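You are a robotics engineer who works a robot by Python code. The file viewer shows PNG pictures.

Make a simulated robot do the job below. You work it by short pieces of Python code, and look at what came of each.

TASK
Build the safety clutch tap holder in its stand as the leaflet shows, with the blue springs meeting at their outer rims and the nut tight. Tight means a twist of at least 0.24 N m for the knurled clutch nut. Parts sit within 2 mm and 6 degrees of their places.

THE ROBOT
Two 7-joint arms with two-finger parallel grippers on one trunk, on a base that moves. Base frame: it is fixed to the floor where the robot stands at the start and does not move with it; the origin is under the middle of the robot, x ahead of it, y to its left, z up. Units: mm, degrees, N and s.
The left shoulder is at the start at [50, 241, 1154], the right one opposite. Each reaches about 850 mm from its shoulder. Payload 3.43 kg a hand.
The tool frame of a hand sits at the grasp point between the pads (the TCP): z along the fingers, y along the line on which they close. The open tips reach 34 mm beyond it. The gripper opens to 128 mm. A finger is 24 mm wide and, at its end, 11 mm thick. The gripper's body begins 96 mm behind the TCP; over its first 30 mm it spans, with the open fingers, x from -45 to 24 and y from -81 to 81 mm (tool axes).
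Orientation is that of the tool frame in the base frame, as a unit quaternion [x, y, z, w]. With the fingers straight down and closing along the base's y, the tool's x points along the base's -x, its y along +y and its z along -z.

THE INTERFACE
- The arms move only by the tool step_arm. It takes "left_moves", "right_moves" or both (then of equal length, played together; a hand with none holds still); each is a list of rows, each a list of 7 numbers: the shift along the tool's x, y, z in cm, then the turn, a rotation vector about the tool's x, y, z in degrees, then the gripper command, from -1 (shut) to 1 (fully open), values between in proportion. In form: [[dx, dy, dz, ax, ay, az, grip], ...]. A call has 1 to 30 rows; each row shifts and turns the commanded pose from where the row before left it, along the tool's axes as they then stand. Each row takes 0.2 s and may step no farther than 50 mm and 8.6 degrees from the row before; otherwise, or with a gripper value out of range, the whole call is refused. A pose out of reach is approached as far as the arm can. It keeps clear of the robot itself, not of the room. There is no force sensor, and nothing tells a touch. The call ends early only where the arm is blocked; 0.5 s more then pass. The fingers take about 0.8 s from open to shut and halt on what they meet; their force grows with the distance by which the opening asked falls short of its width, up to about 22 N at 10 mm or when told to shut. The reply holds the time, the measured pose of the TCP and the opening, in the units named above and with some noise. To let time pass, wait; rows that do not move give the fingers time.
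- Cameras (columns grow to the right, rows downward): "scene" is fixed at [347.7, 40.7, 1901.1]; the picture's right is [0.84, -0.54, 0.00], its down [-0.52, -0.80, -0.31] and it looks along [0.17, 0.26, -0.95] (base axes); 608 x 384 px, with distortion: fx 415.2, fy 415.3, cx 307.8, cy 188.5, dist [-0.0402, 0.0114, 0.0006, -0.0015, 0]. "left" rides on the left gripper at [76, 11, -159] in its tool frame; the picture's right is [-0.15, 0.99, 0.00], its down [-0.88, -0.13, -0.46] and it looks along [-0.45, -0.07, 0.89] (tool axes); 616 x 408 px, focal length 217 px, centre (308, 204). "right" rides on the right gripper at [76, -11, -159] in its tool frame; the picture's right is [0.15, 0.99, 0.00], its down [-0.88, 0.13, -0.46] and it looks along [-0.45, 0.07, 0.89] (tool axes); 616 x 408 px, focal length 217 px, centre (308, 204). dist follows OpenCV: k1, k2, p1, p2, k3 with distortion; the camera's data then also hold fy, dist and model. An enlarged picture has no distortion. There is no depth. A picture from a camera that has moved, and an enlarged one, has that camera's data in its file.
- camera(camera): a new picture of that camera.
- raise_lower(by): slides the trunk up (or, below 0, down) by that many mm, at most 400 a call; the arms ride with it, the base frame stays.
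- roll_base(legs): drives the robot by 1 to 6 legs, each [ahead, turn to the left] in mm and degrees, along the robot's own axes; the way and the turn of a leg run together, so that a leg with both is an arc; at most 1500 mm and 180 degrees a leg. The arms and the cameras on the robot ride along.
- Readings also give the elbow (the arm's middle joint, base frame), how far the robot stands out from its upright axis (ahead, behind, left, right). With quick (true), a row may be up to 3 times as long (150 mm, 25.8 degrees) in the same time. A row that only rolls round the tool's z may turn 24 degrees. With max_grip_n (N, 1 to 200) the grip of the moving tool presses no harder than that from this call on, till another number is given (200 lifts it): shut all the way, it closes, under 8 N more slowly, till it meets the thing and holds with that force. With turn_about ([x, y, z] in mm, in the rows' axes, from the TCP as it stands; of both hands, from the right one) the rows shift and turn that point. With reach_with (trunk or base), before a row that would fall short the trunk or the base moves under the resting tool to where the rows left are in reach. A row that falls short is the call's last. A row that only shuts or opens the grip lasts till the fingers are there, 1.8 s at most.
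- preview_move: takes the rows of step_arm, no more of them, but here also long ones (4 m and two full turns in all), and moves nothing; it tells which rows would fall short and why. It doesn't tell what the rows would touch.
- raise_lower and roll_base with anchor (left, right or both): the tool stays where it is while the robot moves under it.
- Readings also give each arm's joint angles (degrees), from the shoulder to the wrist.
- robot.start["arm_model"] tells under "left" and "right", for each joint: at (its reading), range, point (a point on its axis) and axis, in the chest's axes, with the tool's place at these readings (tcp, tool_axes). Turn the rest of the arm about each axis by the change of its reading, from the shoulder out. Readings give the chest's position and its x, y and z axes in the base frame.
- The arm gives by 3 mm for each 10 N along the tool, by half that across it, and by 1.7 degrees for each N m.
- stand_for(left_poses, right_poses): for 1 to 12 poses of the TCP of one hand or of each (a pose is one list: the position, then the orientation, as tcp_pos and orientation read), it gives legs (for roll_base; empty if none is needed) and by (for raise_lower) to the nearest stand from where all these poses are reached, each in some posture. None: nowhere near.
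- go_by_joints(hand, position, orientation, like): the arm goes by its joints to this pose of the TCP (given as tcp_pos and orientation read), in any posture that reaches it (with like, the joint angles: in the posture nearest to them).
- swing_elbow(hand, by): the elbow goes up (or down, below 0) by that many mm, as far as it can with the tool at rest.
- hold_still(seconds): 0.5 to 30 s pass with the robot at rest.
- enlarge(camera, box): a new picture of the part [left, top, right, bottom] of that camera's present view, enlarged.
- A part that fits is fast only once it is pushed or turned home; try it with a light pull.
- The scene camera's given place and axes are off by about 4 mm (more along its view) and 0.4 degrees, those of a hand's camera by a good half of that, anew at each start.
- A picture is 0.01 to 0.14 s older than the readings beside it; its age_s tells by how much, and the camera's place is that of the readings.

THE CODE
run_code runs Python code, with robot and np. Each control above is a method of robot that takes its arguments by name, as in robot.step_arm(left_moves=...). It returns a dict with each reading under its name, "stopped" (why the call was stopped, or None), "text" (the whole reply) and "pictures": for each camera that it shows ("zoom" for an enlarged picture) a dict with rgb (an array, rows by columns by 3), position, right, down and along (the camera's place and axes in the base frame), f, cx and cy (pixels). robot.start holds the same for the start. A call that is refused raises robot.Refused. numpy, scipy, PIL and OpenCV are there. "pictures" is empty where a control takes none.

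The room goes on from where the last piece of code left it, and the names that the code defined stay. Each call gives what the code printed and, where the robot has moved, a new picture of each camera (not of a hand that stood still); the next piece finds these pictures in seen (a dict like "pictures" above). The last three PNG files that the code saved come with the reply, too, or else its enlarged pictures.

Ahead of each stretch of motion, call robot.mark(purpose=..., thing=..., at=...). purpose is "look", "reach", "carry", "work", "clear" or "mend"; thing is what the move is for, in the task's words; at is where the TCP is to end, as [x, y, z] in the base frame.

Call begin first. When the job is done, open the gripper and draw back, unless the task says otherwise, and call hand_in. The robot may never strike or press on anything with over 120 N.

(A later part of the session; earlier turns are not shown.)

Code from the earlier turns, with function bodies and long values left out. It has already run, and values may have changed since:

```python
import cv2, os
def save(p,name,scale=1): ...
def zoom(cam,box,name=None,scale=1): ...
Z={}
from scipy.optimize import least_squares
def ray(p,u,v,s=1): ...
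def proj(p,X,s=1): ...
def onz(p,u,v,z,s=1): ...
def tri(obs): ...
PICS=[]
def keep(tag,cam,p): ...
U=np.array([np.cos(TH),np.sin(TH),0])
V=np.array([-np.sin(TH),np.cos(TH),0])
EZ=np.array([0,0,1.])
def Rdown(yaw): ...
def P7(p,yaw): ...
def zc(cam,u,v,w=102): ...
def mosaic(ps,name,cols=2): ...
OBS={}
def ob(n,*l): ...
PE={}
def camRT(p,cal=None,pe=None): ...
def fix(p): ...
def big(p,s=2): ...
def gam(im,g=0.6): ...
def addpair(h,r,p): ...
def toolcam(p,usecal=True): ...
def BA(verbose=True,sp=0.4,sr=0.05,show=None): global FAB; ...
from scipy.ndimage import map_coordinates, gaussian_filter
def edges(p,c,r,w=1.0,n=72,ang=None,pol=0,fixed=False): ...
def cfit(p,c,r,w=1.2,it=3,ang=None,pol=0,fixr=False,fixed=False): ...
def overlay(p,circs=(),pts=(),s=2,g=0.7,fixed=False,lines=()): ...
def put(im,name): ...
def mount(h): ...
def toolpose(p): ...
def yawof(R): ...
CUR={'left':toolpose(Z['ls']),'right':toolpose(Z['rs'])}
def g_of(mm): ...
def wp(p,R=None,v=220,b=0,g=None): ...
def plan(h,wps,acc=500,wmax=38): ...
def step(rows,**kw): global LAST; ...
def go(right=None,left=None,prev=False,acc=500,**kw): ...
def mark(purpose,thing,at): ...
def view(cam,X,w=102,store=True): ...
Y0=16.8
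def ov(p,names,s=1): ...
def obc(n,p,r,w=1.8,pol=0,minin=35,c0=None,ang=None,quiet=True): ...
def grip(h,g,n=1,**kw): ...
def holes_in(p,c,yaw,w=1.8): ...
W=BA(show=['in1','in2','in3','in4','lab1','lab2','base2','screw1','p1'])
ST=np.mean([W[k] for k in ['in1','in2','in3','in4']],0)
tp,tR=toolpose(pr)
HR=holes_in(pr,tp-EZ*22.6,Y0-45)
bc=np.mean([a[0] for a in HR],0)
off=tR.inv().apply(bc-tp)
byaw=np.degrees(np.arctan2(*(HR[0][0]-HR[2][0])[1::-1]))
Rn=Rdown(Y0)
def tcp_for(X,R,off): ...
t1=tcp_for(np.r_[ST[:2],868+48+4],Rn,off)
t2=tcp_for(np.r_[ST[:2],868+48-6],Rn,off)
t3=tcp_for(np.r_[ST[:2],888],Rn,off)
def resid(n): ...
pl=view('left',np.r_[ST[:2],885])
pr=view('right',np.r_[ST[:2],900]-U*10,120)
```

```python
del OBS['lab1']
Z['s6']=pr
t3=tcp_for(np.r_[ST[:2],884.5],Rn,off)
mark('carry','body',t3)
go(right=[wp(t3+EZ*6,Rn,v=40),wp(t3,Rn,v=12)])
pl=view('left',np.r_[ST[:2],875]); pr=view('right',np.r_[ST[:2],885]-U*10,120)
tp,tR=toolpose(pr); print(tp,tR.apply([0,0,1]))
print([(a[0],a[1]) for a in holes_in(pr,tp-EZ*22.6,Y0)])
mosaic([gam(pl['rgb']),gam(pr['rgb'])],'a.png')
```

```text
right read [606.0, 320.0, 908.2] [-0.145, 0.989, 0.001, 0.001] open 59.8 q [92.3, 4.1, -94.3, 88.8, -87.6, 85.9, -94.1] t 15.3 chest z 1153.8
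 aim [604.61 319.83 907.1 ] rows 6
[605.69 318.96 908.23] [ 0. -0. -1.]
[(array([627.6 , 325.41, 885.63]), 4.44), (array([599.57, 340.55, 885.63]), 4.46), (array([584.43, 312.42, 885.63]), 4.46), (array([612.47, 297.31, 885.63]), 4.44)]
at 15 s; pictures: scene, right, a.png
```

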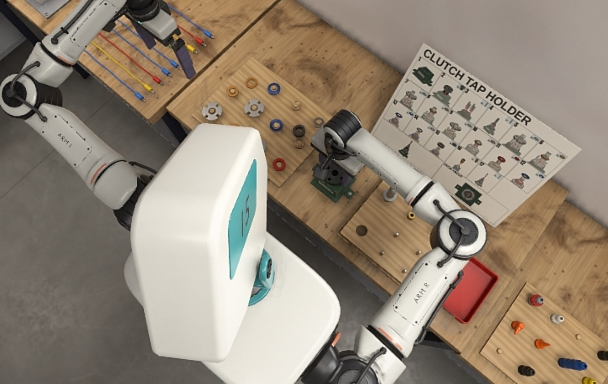

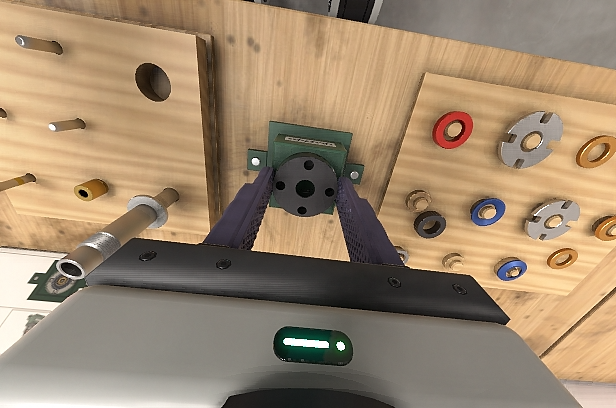

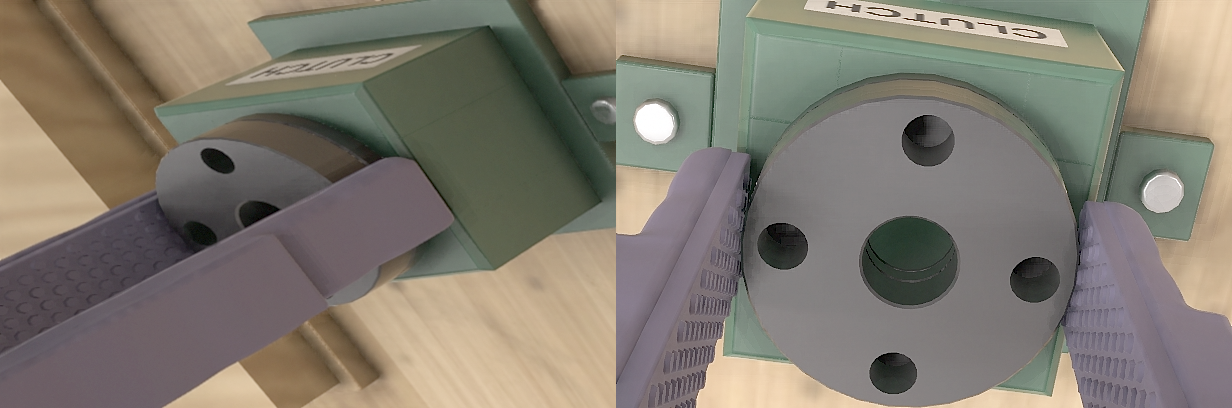

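```python
Z['s7r']=pr
p0=CUR['right'][0].copy()
mark('clear','body',p0+EZ*30)
grip('right',g_of(74))
# pictures of the released flange, from where the hand stands
a=view('right',np.r_[ST[:2],886]-U*8,120); Z['f8']=a
FL=np.r_[ST[:2],886.8]
for k,h in enumerate(holes_in(a,FL,Y0)): W['f%d'%k]=h[0]; obc('f%d'%k,a,4.42)
pl=view('left',FL); Z['f8l']=pl
for n,p in [('p1',view('right',W['p1']))]: pass
t=np.r_[W['p2'][:2],873.3+34-16]
mark('reach','pin',t)
go(right=[wp(p0+EZ*45,Y0,v=150,b=25),wp(t+EZ*62,Y0,v=220,b=35,g=g_of(26)),wp(t+EZ*20,Y0,v=150),wp(t,Y0,v=80)])
a=view('right',W['p2']-EZ*8); Z['pg2']=a
tp,tR=toolpose(a); c=cfit(a,W['p2'],2.3,w=1.6,pol=-1); print(tp,c,tR.inv().apply(c[0]-tp))
mosaic([overlay(a,pts=[W['p2']],s=1),overlay(Z['f8l'],[(W['f%d'%k],4.4) for k in range(4)],s=1)],'a.png')
```

```text
right read [606.1, 320.1, 908.4] [-0.145, 0.989, 0.001, 0.001] open 73.9 q [92.3, 4.1, -94.3, 88.7, -87.6, 85.9, -94.1] t 16.1 chest z 1153.9
right read [649.5, 102.0, 891.7] [-0.145, 0.989, -0.001, -0.002] open 25.9 q [89.7, 45.5, -94.9, 118.9, -92.4, 85.7, -105.2] t 18.8 chest z 1154.8
 aim [648.68 103.46 891.3 ] rows 11
[648.96 102.98 892.22] (array([648.75, 102.97, 873.54]), 2.13, 0.083, 52) [ 0.07  0.07 18.68]
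at 19 s; pictures: scene, right, a.png
```

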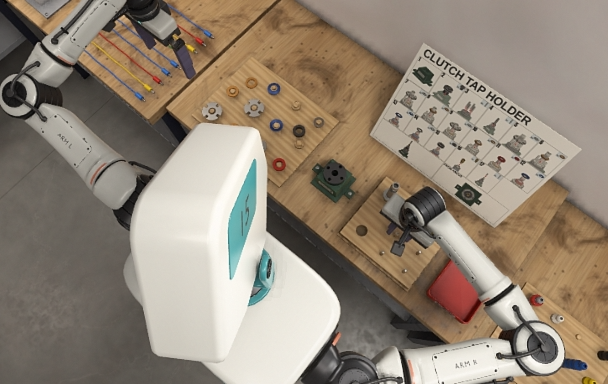

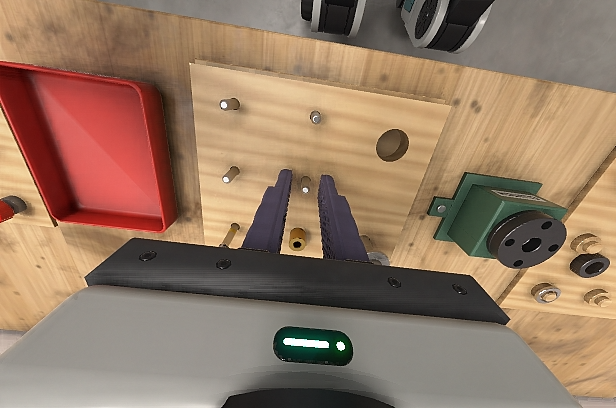

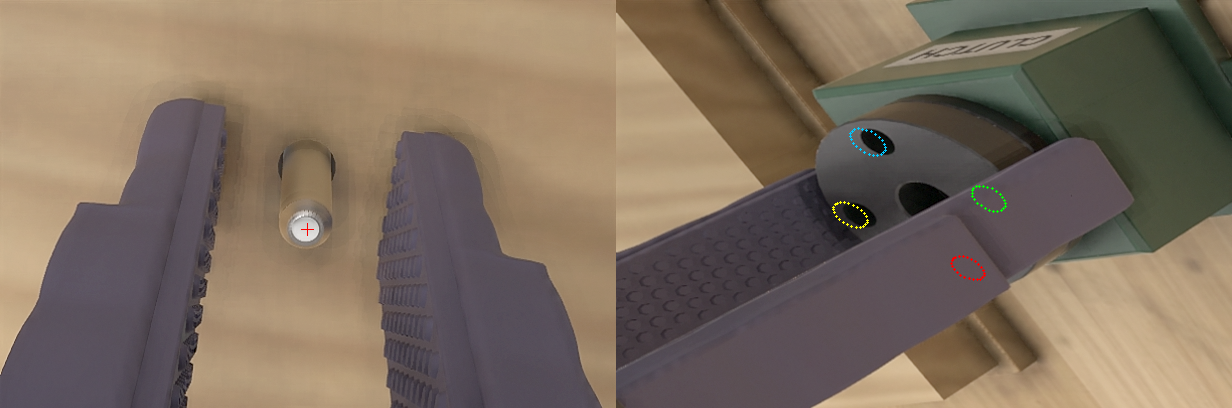

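```python
seenpos=[]
for p in PICS:
    if p['cam']=='left':
        k=tuple(p['position'])
        if k not in seenpos: seenpos.append(k); print(p['tag'],p['position'],np.array(p['along'])*1000,np.array(p['right'])*1000)
# one tag for each distinct camera pose
def retag(p):
    if p['cam']!='scene': p['tag']=p['cam'][0]+'_'+'_'.join('%.1f'%x for x in p['position'])
    return p
old=dict(PE); 
for p in PICS:
    t=p['tag']; retag(p)
    if t in old and p['tag'] not in PE: PE[p['tag']]=old[t].copy()
def view(cam,X,w=102,store=True):
    p=retag(dict(robot.camera(camera=cam)['pictures'][cam],cam=cam,tag='s0'))
    u,v=proj(fix(p),X)
    if cam=='scene':
        x,y=(u-p['cx'])/p['f'],(v-p['cy'])/p['f']; k=1-0.0402*(x*x+y*y); u,v=p['cx']+p['f']*x*k,p['cy']+p['f']*y*k
    z=retag(dict(zc(cam,u,v,w),cam=cam,tag='s0'))
    if store: PICS.append(z)
    return z
a=view('right',FL); b=view('left',FL); c=view('scene',FL,96); print(b['position'])
Z.update(f9r=a,f9l=b,f9s=c)
mosaic([overlay(p,[(W['f%d'%k],4.4) for k in range(4)],s=1) for p in (a,b,c,Z['f8'])],'a.png')
```

```text
l0 [ 266.8  536.9 1213.1] [ 451.4  -65.7 -890. ] [145.8 989.3   0.9]
l1 [ 319.5  736.7 1214.6] [ 449.2   75.6 -890.2] [-167.3  985.9   -0.7]
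l1 [ 320.   737.1 1214.5] [ 448.9   75.6 -890.4] [-167.2  985.9   -0.6]
l1 [ 320.   737.1 1214.4] [ 449.1   75.5 -890.3] [-167.2  985.9   -0.7]
l1 [ 319.9  737.1 1214.5] [ 449.2   75.5 -890.2] [-167.1  985.9   -0.8]
l1 [ 319.8  737.  1214.5] [ 449.3   75.6 -890.2] [-167.2  985.9   -0.6]
[ 319.8  737.  1214.5]
at 19 s; pictures: a.png
```

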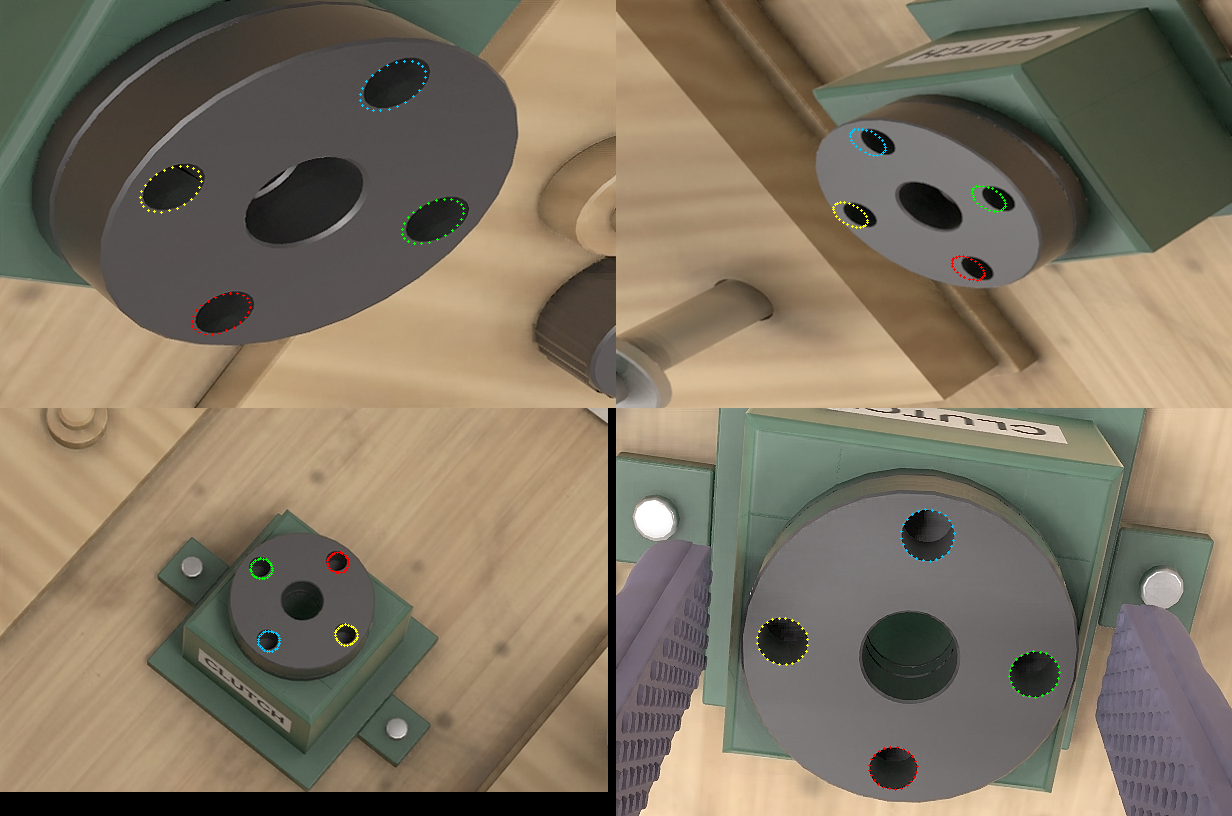

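```python
def dark_blob(p,X,r):
    """centre (pixel) of the dark hole near X"""
    q=fix(p); u,v=proj(q,X); pts=np.array([proj(q,np.asarray(X)+1.9*r*np.array([np.cos(a),np.sin(a),0])) for a in np.linspace(0,6.28,30)])
    m=np.zeros(p['rgb'].shape[:2],np.uint8); cv2.fillPoly(m,[pts.astype(np.int32)],1); g=p['rgb'].astype(float).mean(2)
    lo,hi=np.percentile(g[m>0],[10,70]); k=(g<(lo+hi)/2)&(m>0); ys,xs=np.nonzero(k)
    return onz(q,xs.mean()+.5,ys.mean()+.5,X[2])
for k in range(4):
    n='f%d'%k
    obc(n,Z['f9r'],4.42,w=1.3,quiet=False); obc(n,Z['f9s'],4.42,w=1.3); obc(n,Z['f9l'],4.42,w=1.0,c0=dark_blob(Z['f9l'],W[n],4.4),quiet=False)
obc('p2',Z['pg2'],2.2,pol=-1)
for n in ['p3','p4']: obc(n,view('right',W[n]),2.3,pol=-1,quiet=False)
# the left hand has stood still: one pose error for all its pictures
W=BA(sp=0.3,sr=0.04,show=['f0','f1','f2','f3','p1','p2','p3','p4','in1','in3','h1','plateA','spin'])
FH=[W['f%d'%k] for k in range(4)]; FL=np.mean(FH,0); print(FL,np.linalg.norm(FH[0]-FH[2]),np.linalg.norm(FH[1]-FH[3]),np.degrees(np.arctan2(*(FH[0]-FH[2])[1::-1])))
```

```text
f0 r_580.9_70.2_1051.5 [626.16 325.35 886.8 ] 4.44 0.02 72
f0 l_319.8_737.0_1214.5 [626.3  327.88 886.8 ] 4.31 0.026 72
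f1 r_580.9_70.2_1051.5 [598.2  340.33 886.8 ] 4.44 0.014 72
f1 l_319.8_737.0_1214.5 [598.35 342.93 886.8 ] 4.32 0.016 72
f2 r_580.9_70.2_1051.5 [583.19 312.25 886.8 ] 4.43 0.013 72
f2 l_319.8_737.0_1214.5 [583.23 315.11 886.8 ] 4.31 0.022 72
f3 r_580.9_70.2_1051.5 [611.15 297.29 886.8 ] 4.44 0.014 72
f3 l_319.8_737.0_1214.5 [611.22 300.07 886.8 ] 4.31 0.024 72
p3 r_580.9_70.2_1051.5 [668.53  35.92 873.61] 2.39 0.107 53
p4 r_580.9_70.2_1051.5 [611.53  18.7  873.57] 2.01 0.027 64
left [-0.13 -0.26  0.24  1.8   1.87  0.05] [0.1  0.06 0.04 0.29 0.45 0.96]
right [-0.04  0.04  0.22  2.88 -0.77 -0.7 ] [0.07 0.06 0.05 0.26 0.35 0.94]
scene [-0.11 -0.22  0.13 -1.34 -2.35  6.42] [0.12 0.13 0.06 2.45 2.24 1.45]
l_266.8_536.9_1213.1 [ 0.02  0.    0.   -0.04  0.13  0.01]
l_319.5_736.7_1214.6 [ 0.02  0.    0.03  0.06 -0.09 -0.22]
l_319.8_737.0_1214.5 [-0.03 -0.   -0.02 -0.07 -0.16  0.11]
l_320.0_737.1_1214.5 [-0.04 -0.01 -0.01  0.   -0.11  0.15]
r_228.4_8.3_1280.8 [ 0.01  0.02  0.07 -0.18  0.19 -0.13]
r_445.6_222.0_1281.3 [ 0.01 -0.05 -0.01  0.5   0.12  0.59]
r_513.8_130.5_1053.8 [-0.03 -0.01 -0.01  0.19 -0.76  0.09]
r_516.7_129.4_1098.8 [-0.02  0.01 -0.02 -0.16 -0.4  -0.16]
r_531.6_345.9_1108.1 [ 0.02  0.01  0.02 -0.09  0.2  -0.21]
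r_536.5_285.9_1067.1 [ 0.02  0.01  0.01 -0.26  0.53  0.05]
r_580.9_70.2_1051.5 [ 0.   -0.01 -0.04  0.15  0.14 -0.12]
finger [11.6  64.73 34.01]
plateA [478.01 516.45 841.64] uv [606.88 356.25] [0.42 0.29 0.94] res 2.4
p1 [591.31  85.99 873.75] uv [590.93 -88.59] [0.41 0.29 1.03] res 0.6
p2 [648.95 103.12 873.3 ] uv [651.05 -88.85] [0.43 0.27 1.02] res 0.6
p3 [668.76  36.08 873.38] uv [ 650.65 -158.76] [0.53 0.35 1.12] res 0.6
p4 [611.72  18.81 873.03] uv [ 591.04 -158.8 ] [0.44 0.38 1.1 ] res 0.8
h1 [578.05 183.71 873.57] uv [606.48   8.8 ] [0.4  0.26 1.07] res 0.4
spin [689.5  193.45 962.89] uv [715.98 -14.1 ] [0.62 0.28 1.18] res 0.3
in1 [587.16 329.24 867.99] uv [657.26 145.48] [0.37 0.26 0.93] res 1.2
in3 [622.83 310.15 867.76] uv [685.89 116.9 ] [0.4  0.27 0.96] res 0.8
f0 [626.78 325.96 886.04] uv [694.24 130.89] [0.39 0.29 0.96] res 0.2
f1 [598.8  341.02 886.  ] uv [671.81 153.39] [0.38 0.3  0.95] res 0.3
f2 [583.73 313.   885.98] uv [649.29 130.92] [0.37 0.29 0.95] res 0.3
f3 [611.72 297.96 886.01] uv [671.73 108.43] [0.38 0.28 0.95] res 0.2
[605.26 319.48 886.01] 44.95249852796365 44.95544453700332 16.760886941930465
at 19 s; pictures: 112_zoom.png, 114_zoom.png
```

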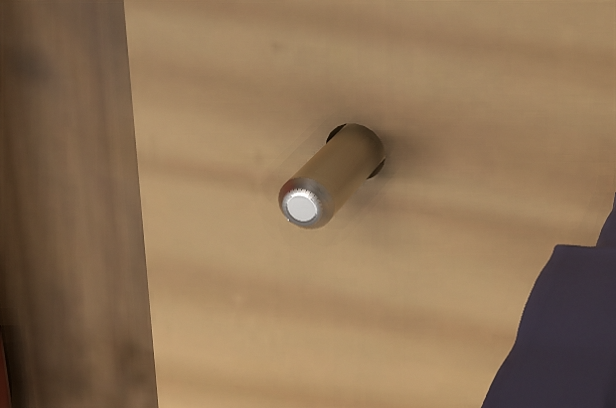

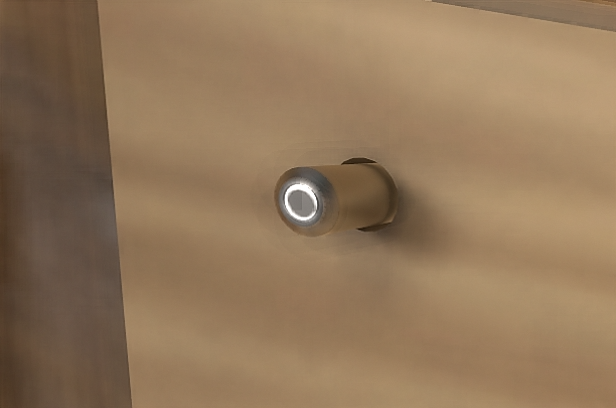

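```python
CUR['right']=toolpose(Z['pg2']); p0=CUR['right'][0].copy(); print(p0,W['p2'])
mark('reach','pin',p0)
r=grip('right',-1)
a=view('right',W['p2']-EZ*8); Z['pc2']=a
if 4<r['right_opening']<9.5:
    hov=np.r_[FH[0][:2],958]
    mark('carry','pin',hov)
    go(right=[wp(p0+EZ*22,Y0,v=70),wp(np.r_[p0[:2],975],Y0,v=180,b=30),wp(hov+EZ*17,Y0,v=220,b=15),wp(hov,Y0,v=80)])
    b=view('right',FH[0]-U*8+EZ*10); c=view('left',FH[0]+EZ*15)
    mosaic([gam(a['rgb']),gam(Z['pg2']['rgb'])],'a.png'); put(gam(big(b)),'b.png'); put(gam(big(c)),'c.png')
```

```text
[649.14 103.07 892.11] [648.95 103.12 873.3 ]
right read [649.4, 102.0, 891.5] [-0.145, 0.989, -0.001, -0.002] open 6.4 q [89.6, 45.5, -94.9, 118.9, -92.4, 85.7, -105.1] t 19.5 chest z 1154.7
right read [628.6, 325.5, 958.1] [-0.145, 0.989, 0.003, 0.0] open 6.4 q [96.2, 3.9, -90.6, 83.6, -83.8, 90.2, -99.0] t 22.1 chest z 1156.4
 aim [626.78 325.96 958.  ] rows 11
at 22 s; pictures: scene, right, a.png, b.png, c.png
```

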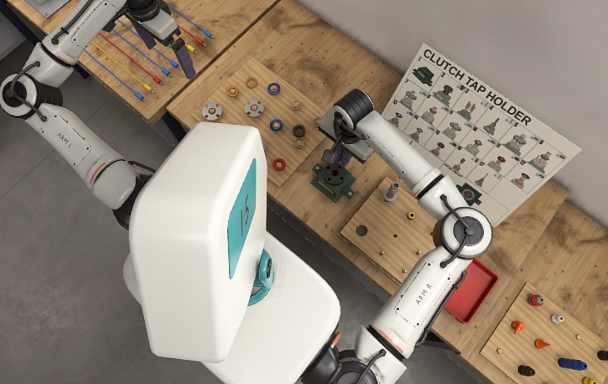

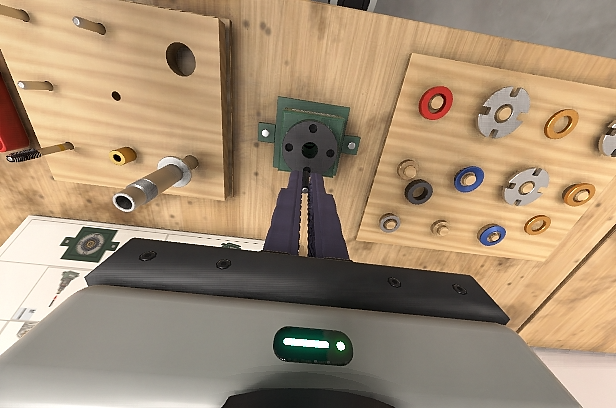

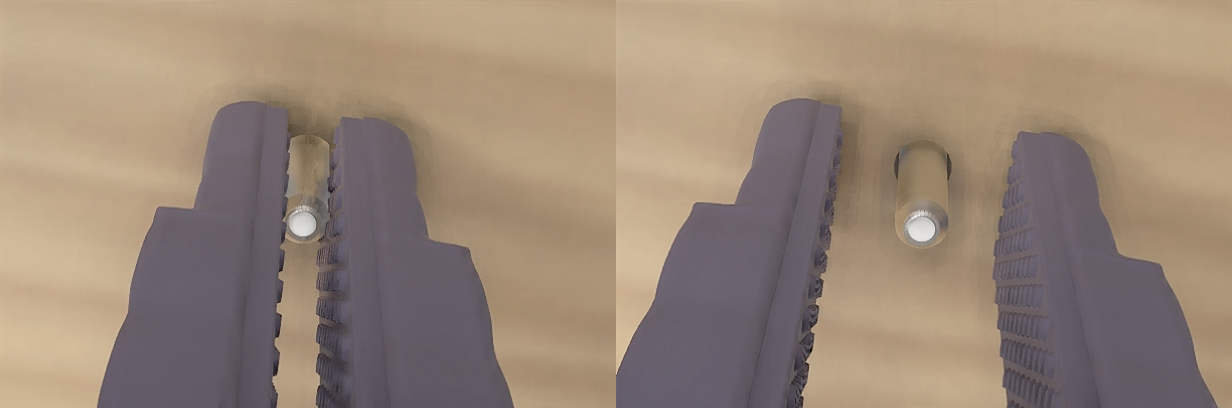

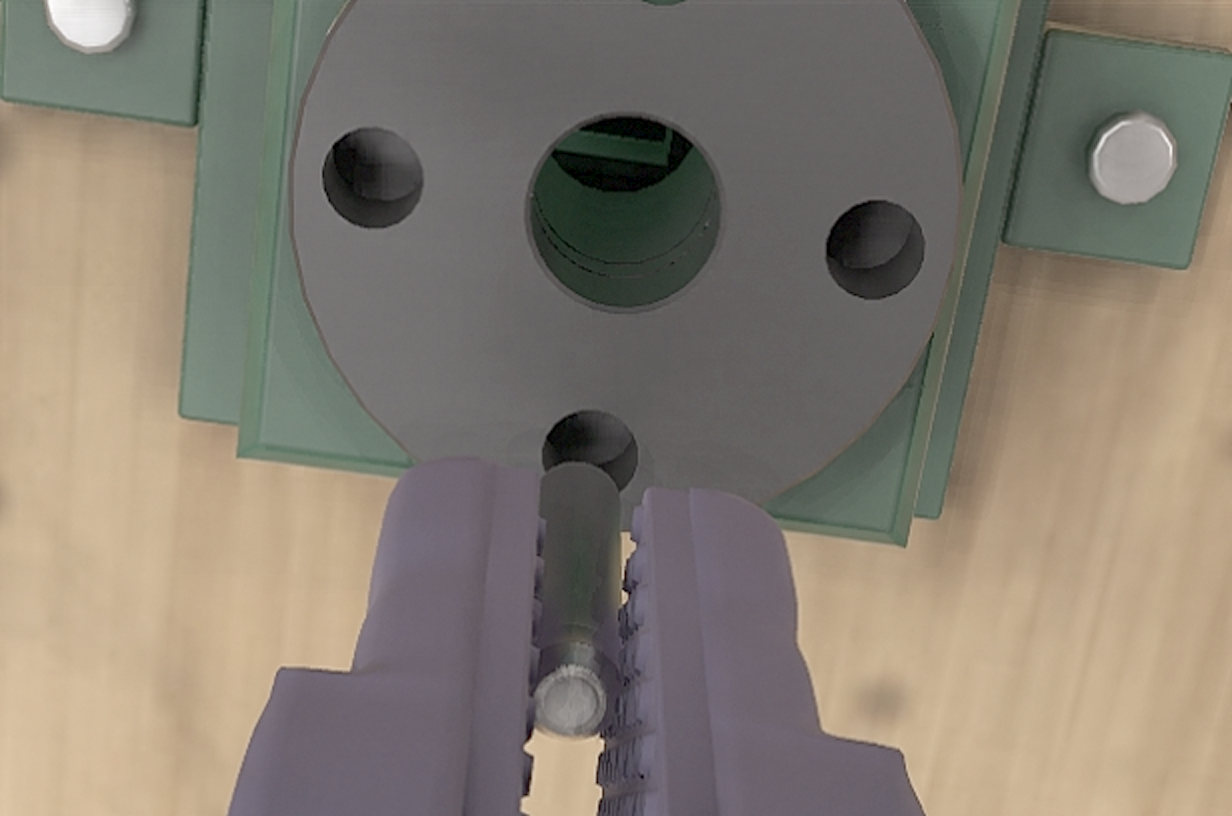

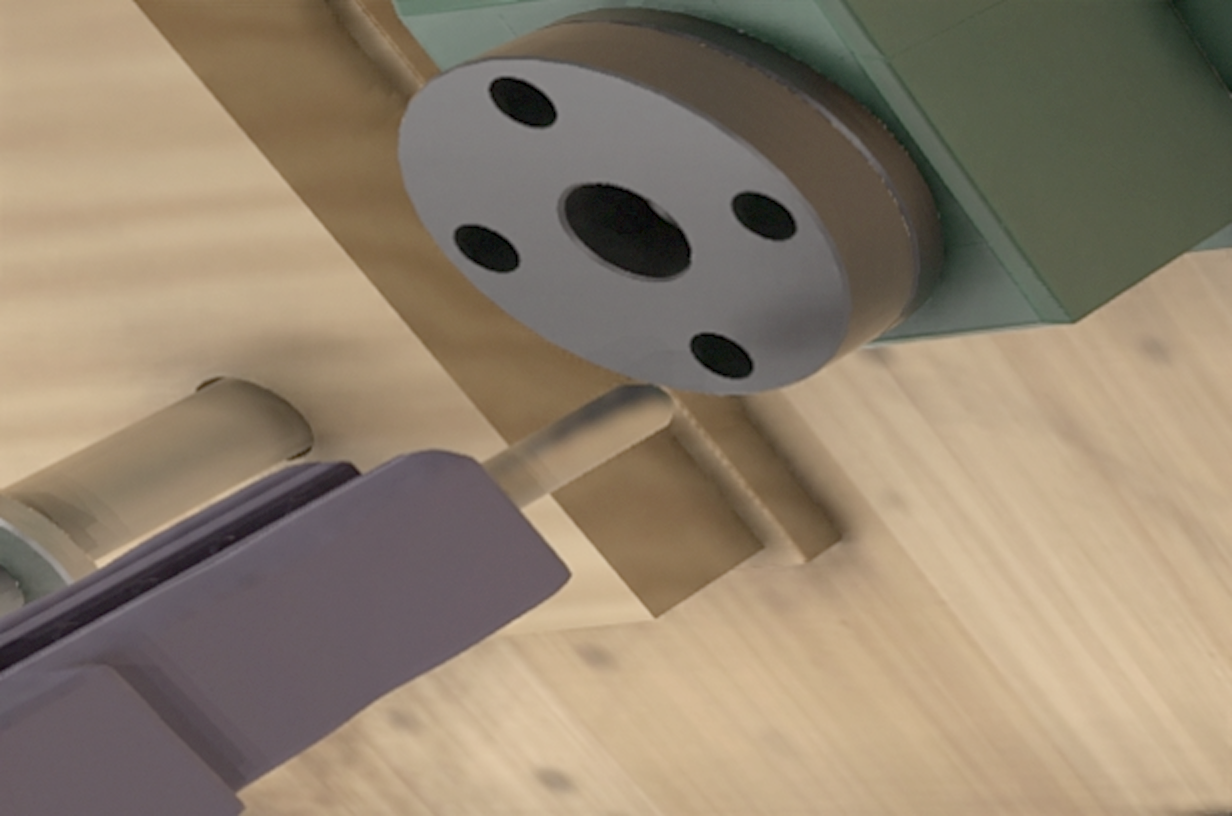

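```python
def localize(ps,feats,w=1.6,minin=30,sr=0.04,sp=0.8,quiet=False):
    """pose error of one camera pose from known level circles: feats = [(centre, radius)]"""
    ps=ps if isinstance(ps,list) else [ps]; tag=ps[0]['tag']; obs=[]
    for it in range(2):
        obs=[]
        for p in ps:
            for f in feats:
                c,r=f[:2]; cc,rr,e,k=cfit(p,c,r,w=w if it==0 else 0.6,ang=f[2] if len(f)>2 else None)
                if k>=(minin if len(f)<3 else 0.5*len(f[2])) and abs(rr-r)<0.04*r+0.05 and e<0.1:
                    for d in ([1,0,0],[-1,0,0],[0,1,0],[0,-1,0]): obs.append((p,np.asarray(c)+r*np.array(d),proj(fix(p),cc+rr*np.array(d))))
        if not obs: print('localize: nothing found'); return
        def res(x):
            out=[]
            for p,X,uv in obs:
                R,t=camRT(p,None,x); q=R.T@(X-t); out+=list((np.array([p['cx'],p['cy']])+p['f']*q[:2]/q[2]-uv)/0.5)
            return np.r_[out,x[:3]/sr,x[3:]/sp]
        s=least_squares(res,PE.get(tag,np.zeros(6))); PE[tag]=s.x
    if not quiet: print('localized',tag,len(obs)//4,'circles',s.x,'rms px',round(float(np.sqrt(np.mean(s.fun[:-6]**2))*0.5),2))
def sil(p,xy,r,z0,z1,w=1.5,n=9,top=None):
    """silhouette of an upright cylinder: offsets (mm) of its two sides, across the line of sight"""
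    q=fix(p); im=gaussian_filter(p['rgb'].astype(float),(0.7,0.7,0)); d=np.r_[np.asarray(xy[:2])-q['position'][:2],0]; D=np.linalg.norm(d); d/=D; nrm=np.array([-d[1],d[0],0])
    s=np.linspace(-w,w,61); out=[]
    for z in np.linspace(z0,z1,n):
        row=[]
        for sg in (1,-1):
            acc=0
            for dz in (-0.6,0,0.6):
                P=np.r_[xy[:2],z+dz]+np.outer(sg*r/np.sqrt(1-(r/D)**2)+s,nrm); uv=proj(q,P)-0.5
                acc=acc+np.stack([map_coordinates(im[...,k],[uv[:,1],uv[:,0]],order=1) for k in range(3)],1)
            m=np.linalg.norm(np.gradient(gaussian_filter(acc,(1.5,0)),axis=0),axis=1); row.append(s[int(np.argmax(m))])
        out.append([z]+row)
    out=np.array(out); return nrm,out
def cyl(c,r,z0,z1): return [(np.r_[c[:2],z0],r),(np.r_[c[:2],z1],r)]
FF=[(h,4.41) for h in FH]
localize(b,FF); localize(c,FF)
tp,tR=toolpose(b); print('tcp',tp,tR.apply([0,0,1]),'to hole (u,v)',(FH[0]-tp)@U,(FH[0]-tp)@V)
top=cfit(b,tp-EZ*18.7,3.0,w=0.8); print('top',top,(FH[0]-top[0])@U,(FH[0]-top[0])@V)
nrm,o=sil(c,top[0],4,903,918); print(nrm,o.T, 'hole offset along n',(FH[0]-top[0])@nrm)
mosaic([overlay(b,cyl(top[0],4,top[0][2]-2,top[0][2]-38)+[(FH[0],4.4)],s=3)[500:1224,600:1200],overlay(c,cyl(top[0],4,top[0][2]-38,top[0][2]-40)+[(FH[0],4.4)],s=3)[350:1000,600:1300]],'a.png')
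```

```text
localized r_558.8_290.0_1118.4 3 circles [ 0.01  0.01  0.   -0.15  0.58 -0.36] rms px 0.16
localized l_319.8_737.0_1214.5 4 circles [-0.01  0.01 -0.   -0.03 -0.48  0.12] rms px 0.2
tcp [627.71 324.62 959.45] [-0.    0.01 -1.  ] to hole (u,v) -0.5021836313570077 1.5490519171899018
top (array([628.15, 324.76, 940.75]), 2.71, 0.055, 47) -0.964053119285721 1.544015387260332
[0.8 0.6 0. ] [[903.   904.88 906.75 908.62 910.5  912.38 914.25 916.12 918.  ]
 [  0.1    0.05   0.1    0.05   0.05   0.05  -0.2   -0.2   -0.05]
 [  0.15   0.15   0.4   -0.15  -0.15   0.1    0.1    0.    -0.55]] hole offset along n -0.3849047338444032
at 22 s; pictures: a.png
```

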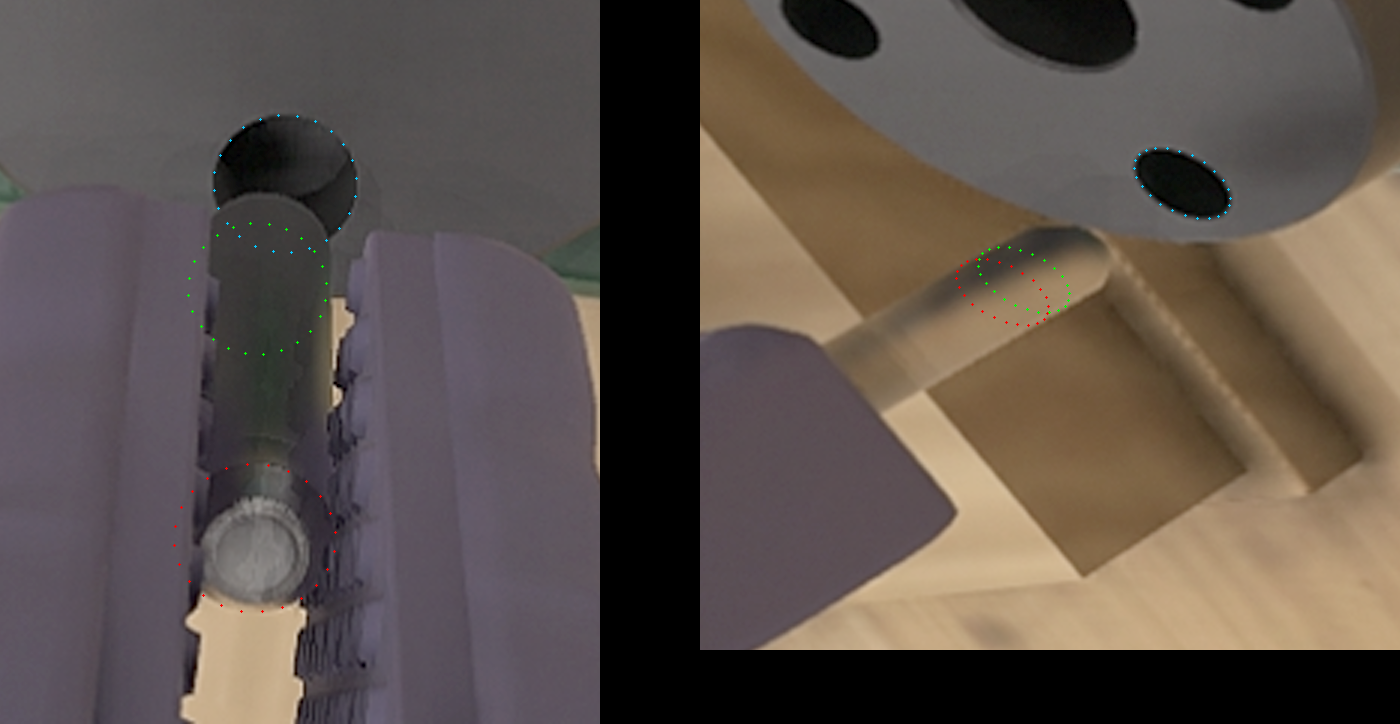

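```python
offp=tR.inv().apply(top[0]-tp); print(offp); PL=47
tip=tp+tR.apply(offp+[0,0,PL]); print('tip',tip,tR.apply([0,0,1])*100)
CUR['right']=(tp,tR); Rn=Rdown(Y0); offt=offp+[0,0,PL]
t1=tcp_for(FH[0]+EZ*3,Rn,offt); t2=tcp_for(FH[0]-EZ*5,Rn,offt)
mark('carry','pin',t2)
go(right=[wp(t1,Rn,v=15),wp(t2,Rn,v=15)])
b=view('right',FH[0]-U*8+EZ*5); c=view('left',FH[0]+EZ*10)
localize(b,FF[1:]); localize(c,FF[1:])
tp,tR=toolpose(b); print('tcp',tp,tR.apply([0,0,1])*100,'tip',tp+tR.apply(offt)-FH[0])
print(cfit(b,tp+tR.apply(offp),2.7,w=0.8),tp+tR.apply(offp))
mosaic([gam(b['rgb']),gam(c['rgb'])],'a.png')
```

```text
[-0.44 -0.09 18.7 ]
tip [628.14 325.01 893.75] [  -0.02    0.52 -100.  ]
right read [625.5, 326.2, 945.9] [-0.145, 0.989, 0.0, 0.005] open 6.4 q [95.3, 3.6, -91.6, 84.2, -85.1, 89.3, -98.1] t 23.4 chest z 1156.4
 aim [626.33 325.92 946.74] rows 5
localized r_554.5_291.0_1105.9 2 circles [ 0.   -0.01  0.02  0.8   0.99 -0.16] rms px 0.15
localized l_319.9_737.1_1214.5 3 circles [-0.01  0.   -0.   -0.18 -0.38  0.27] rms px 0.18
tcp [625.52 325.39 947.53] [   0.7     0.17 -100.  ] tip [-0.35 -0.42 -4.21]
(array([626.1 , 325.48, 928.83]), 2.71, 0.048, 47) [626.1  325.46 928.83]
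at 23 s; pictures: scene, right, a.png
```

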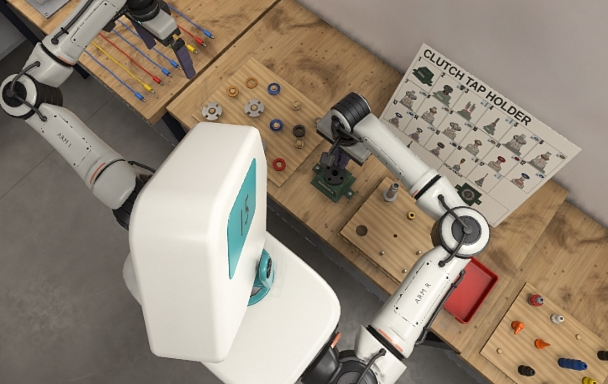

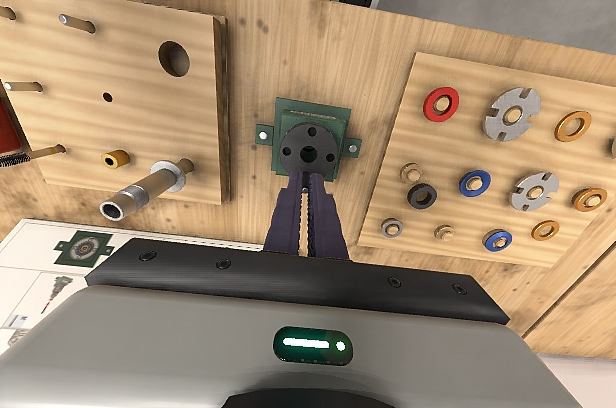

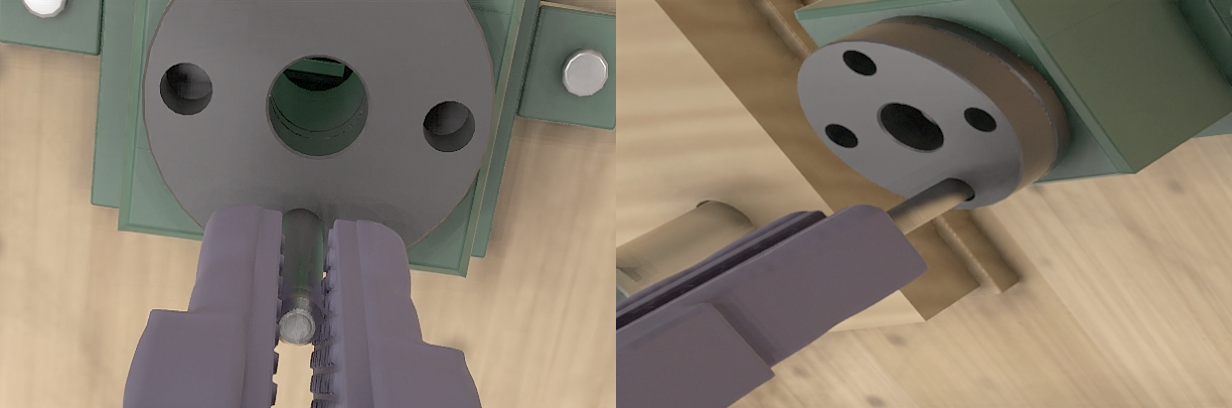

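```python
t3=CUR['right'][0]+np.array([0.3,0.3,0])-EZ*10.5
mark('work','pin',t3)
go(right=[wp(t3,Rn,v=15)])
b=view('right',FH[0]-U*8+EZ*5); c=view('left',FH[0]+EZ*10)
localize(b,FF[1:]); localize(c,FF[1:])
tp,tR=toolpose(b); print('tcp',tp,tR.apply([0,0,1])*100,'tip',tp+tR.apply(offt)-FH[0])
tt=cfit(b,tp+tR.apply(offp),2.7,w=0.8); print(tt,tR.inv().apply(tt[0]-tp))
mosaic([gam(b['rgb']),gam(c['rgb'])],'a.png')
```

```text
right read [624.6, 327.6, 938.1] [-0.145, 0.989, -0.001, 0.006] open 6.4 q [94.5, 3.3, -92.3, 84.1, -85.9, 88.6, -98.0] t 24.4 chest z 1156.5
 aim [626.63 326.22 936.24] rows 4
localized r_554.5_294.0_1097.2 2 circles [-0.    0.   -0.02 -0.19 -0.82 -0.1 ] rms px 0.17
localized l_319.6_736.7_1214.8 3 circles [-0.01 -0.01 -0.01 -0.06 -0.17  0.38] rms px 0.18
tcp [625.18 326.28 939.11] [  1.08   0.02 -99.99] tip [ -0.44   0.37 -12.62]
(array([625.83, 326.33, 920.42]), 2.71, 0.042, 48) [-0.45 -0.08 18.7 ]
at 24 s; pictures: scene, right, a.png
```

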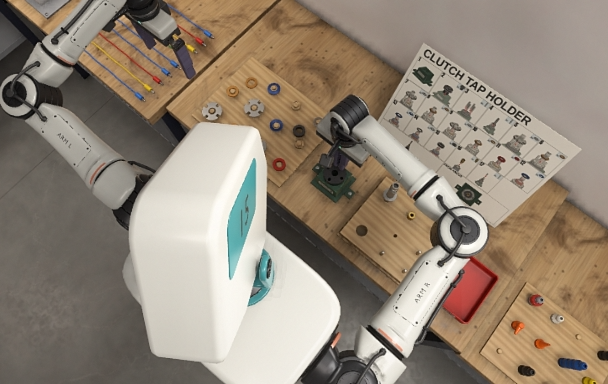

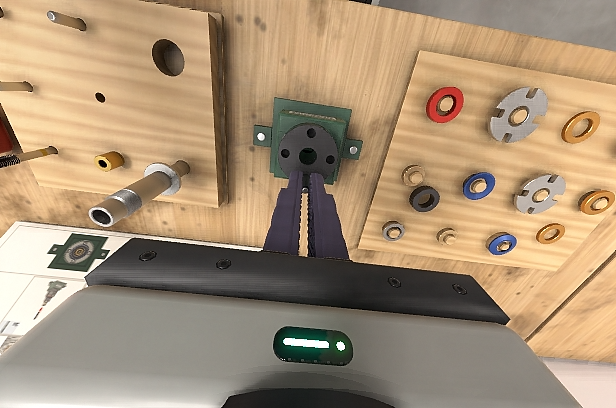

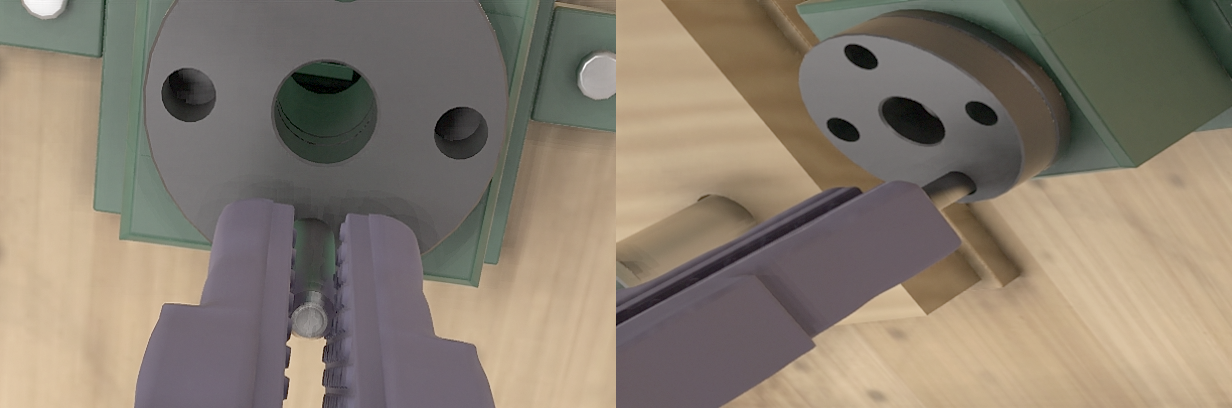

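```python
ims=[]
for k in (1,2,3):
    p=view('right',FH[k]); u,v=proj(fix(p),FH[k],6)
    im=overlay(p,[(FH[k]-EZ*d,4.4) for d in (10,12,14)],s=6,g=0.45); ims.append(im[int(v)-250:int(v)+250,int(u)-220:int(u)+220])
mosaic(ims,'a.png',3)
```

```text
at 24 s; pictures: a.png
```

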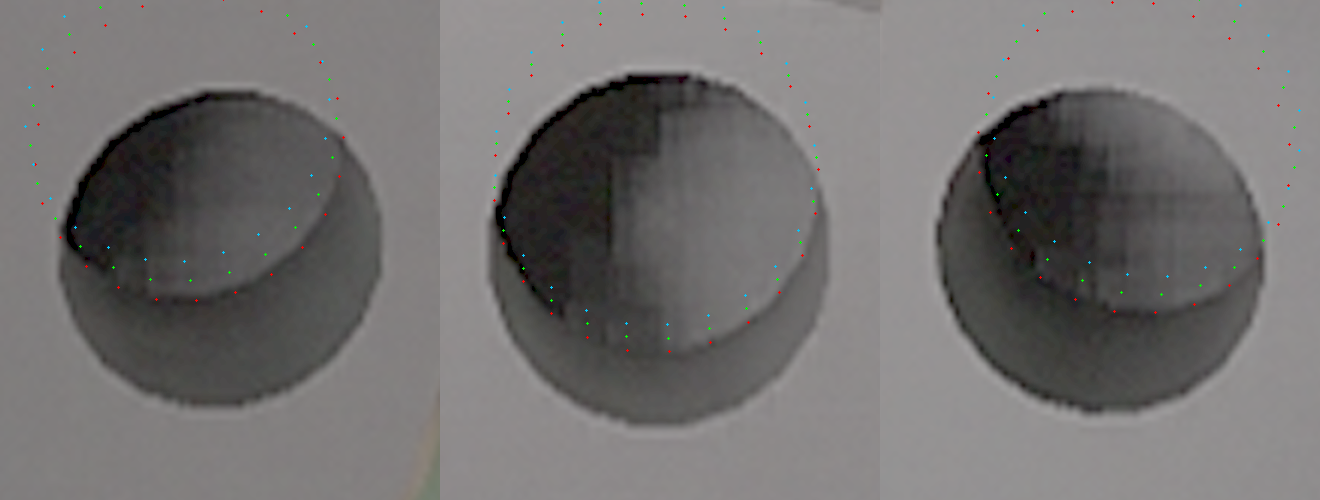

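```python
cl=[p for p in PICS if p['cam']=='left'][-3]; print(cl['tag'],top[0])
u,v=proj(fix(cl),top[0]-EZ*42,8); ims=[]
for L_ in (44,45,46):
    im=overlay(cl,[(top[0]-EZ*(L_-2),4),(top[0]-EZ*L_,2.7)],s=8); ims.append(im[int(v)-200:int(v)+200,int(u)-200:int(u)+220])
mosaic(ims,'a.png',3)
```

```text
l_319.8_737.0_1214.5 [628.15 324.76 940.75]
at 24 s; pictures: a.png
```

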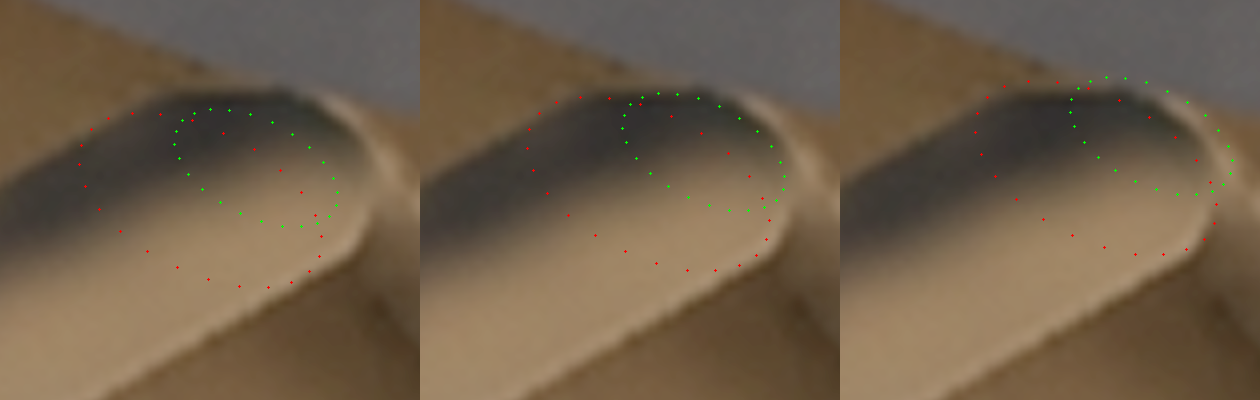

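```python
zc0=CUR['right'][0].copy()   # about 2.5 mm past contact
before=view('left',FL)
mark('work','pin',zc0+EZ*5)
go(right=[wp(zc0-EZ*4,Rn,v=15)])
b=view('right',FH[0]-U*8+EZ*5); localize(b,FF[1:]); tp,tR=toolpose(b); tt=cfit(b,tp+tR.apply(offp),2.7,w=0.8); print('pressed',tp,tR.inv().apply(tt[0]-tp))
go(right=[wp(zc0+EZ*4.5,Rn,v=20)])
b=view('right',FH[0]-U*8+EZ*5); c=view('left',FL); localize(b,FF[1:]); localize(c,FF[1:])
tp,tR=toolpose(b); tt=cfit(b,tp+tR.apply(offp),2.7,w=0.8); print('pulled',tp,tR.inv().apply(tt[0]-tp))
mosaic([gam(before['rgb']),gam(c['rgb'])],'a.png')
```

```text
right read [624.6, 327.7, 938.1] [-0.145, 0.989, 0.0, 0.006] open 6.4 q [94.5, 3.3, -92.3, 84.0, -85.9, 88.5, -98.1] t 25.0 chest z 1156.2
 aim [626.63 326.22 932.24] rows 2
localized r_554.5_293.8_1097.1 2 circles [-0.    0.   -0.02 -0.21 -0.78 -0.14] rms px 0.19
pressed [625.14 326.36 939.02] [-0.45 -0.02 18.7 ]
right read [625.8, 326.2, 938.8] [-0.145, 0.989, 0.0, 0.004] open 6.4 q [94.6, 3.3, -92.1, 84.0, -85.7, 88.7, -98.1] t 25.9 chest z 1155.0
 aim [626.63 326.22 940.74] rows 3
localized r_555.8_293.2_1098.1 2 circles [ 0.01  0.01 -0.03 -0.48 -0.07 -0.2 ] rms px 0.22
localized l_319.8_737.0_1214.6 3 circles [-0.01 -0.   -0.01 -0.   -0.19  0.29] rms px 0.2
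pulled [625.4  326.36 939.59] [-0.45 -0.02 18.7 ]
at 26 s; pictures: scene, a.png
```

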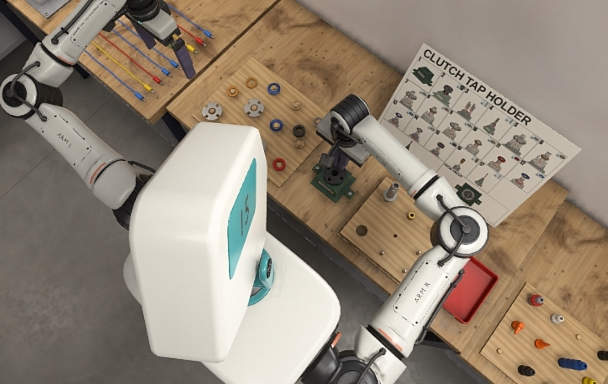

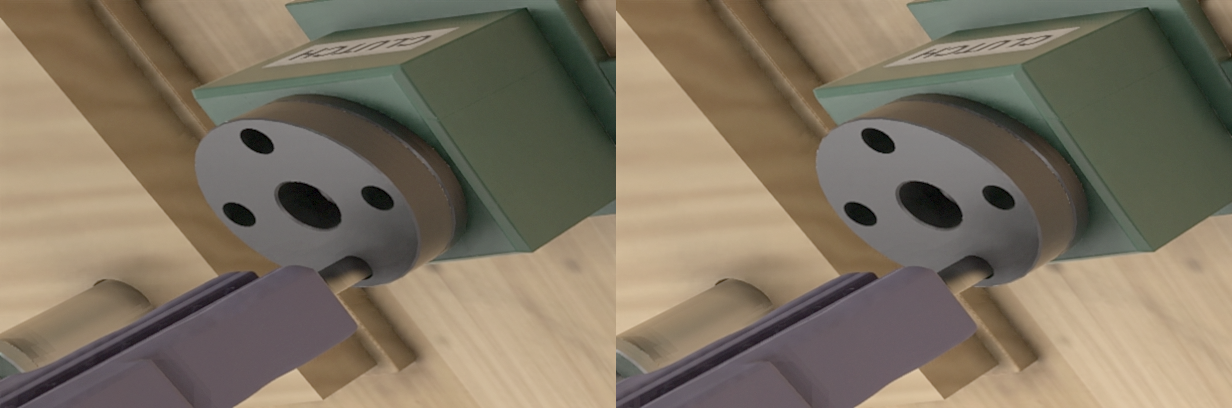

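```python
PL=45; PZ=873.3
def pin_fetch(name,k,open_first=True):
    global offp,offt,hb,hc_
    p0=CUR['right'][0].copy()
    mark('clear','pin',p0+EZ*25); grip('right',g_of(22))
    t=np.r_[W[name][:2],PZ+18]
    mark('reach','pin',t)
    go(right=[wp(np.r_[p0[:2],975],Y0,v=120,b=12),wp(np.r_[t[:2],950],Y0,v=230,b=35,g=g_of(26)),wp(t+EZ*18,Y0,v=150),wp(t,Y0,v=80)])
    a=view('right',W[name]-EZ*8); tp,tR=toolpose(a); c=cfit(a,np.r_[W[name][:2],PZ],2.4,w=1.6); o=tR.inv().apply(c[0]-tp); print('pin in tool',o,c[1:])
    if abs(o[1])>1.2 or abs(o[0])>2.5: print('off centre'); put(gam(big(a)),'a.png'); return
    return pin_carry(k,o[2])
def pin_carry(k,oz):
    global offp,offt,hb,hc_
    r=grip('right',-1); p0=CUR['right'][0].copy()
    if not 4<r['right_opening']<9.5: print('no pin'); return
    hov=np.r_[FH[k][:2],956]
    mark('carry','pin',hov)
    go(right=[wp(p0+EZ*22,Y0,v=70),wp(np.r_[p0[:2],970],Y0,v=180,b=30),wp(hov+EZ*14,Y0,v=230,b=12),wp(hov,Y0,v=80)])
    return pin_measure(k,oz)
def pin_measure(k,oz):
    global offp,offt,hb,hc_
    hb=view('right',(FH[k]+FL)/2+EZ*12,110); hc_=view('left',FH[k]+EZ*12)
    free=[FF[j] for j in range(4) if j not in DONE]+[(FL,8.93)]
    localize(hb,free); localize(hc_,free)
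    tp,tR=toolpose(hb); top=cfit(hb,tp+tR.apply([0,0,oz]),2.7,w=1.0); offp=tR.inv().apply(top[0]-tp); offt=offp+[0,0,PL]; tip=tp+tR.apply(offt)
    print('tcp',tp,'tilt%',tR.apply([0,0,100])[:2],'top',top[1:],offp,'tip-hole',tip-FH[k])
    nrm,o=sil(hc_,tip,4,tip[2]+4,tip[2]+18); print('side view offsets',o[:,1],o[:,2])
    CUR['right']=(tp,tR)
    mosaic([overlay(hb,[(tip+EZ*2,4),(top[0],2.7),(FH[k],4.4)],s=1),overlay(hc_,[(tip+EZ*2,4),(tip+EZ*15,4),(FH[k],4.4)],s=1)],'a.png')
DONE=[0]
pin_fetch('p3',1)
```

```text
right read [625.7, 327.1, 939.5] [-0.145, 0.989, 0.0, 0.004] open 21.8 q [94.6, 3.4, -92.1, 84.0, -85.6, 88.7, -98.2] t 26.7 chest z 1155.2
right read [666.5, 36.4, 890.5] [-0.145, 0.989, -0.002, 0.0] open 25.7 q [91.2, 58.2, -96.7, 121.8, -92.5, 85.0, -115.0] t 29.5 chest z 1152.7
 aim [668.76  36.08 891.3 ] rows 12
pin in tool [-2.07 -1.26 18.51] (2.13, 0.066, 56)
off centre
at 29 s; pictures: scene, right, a.png
```

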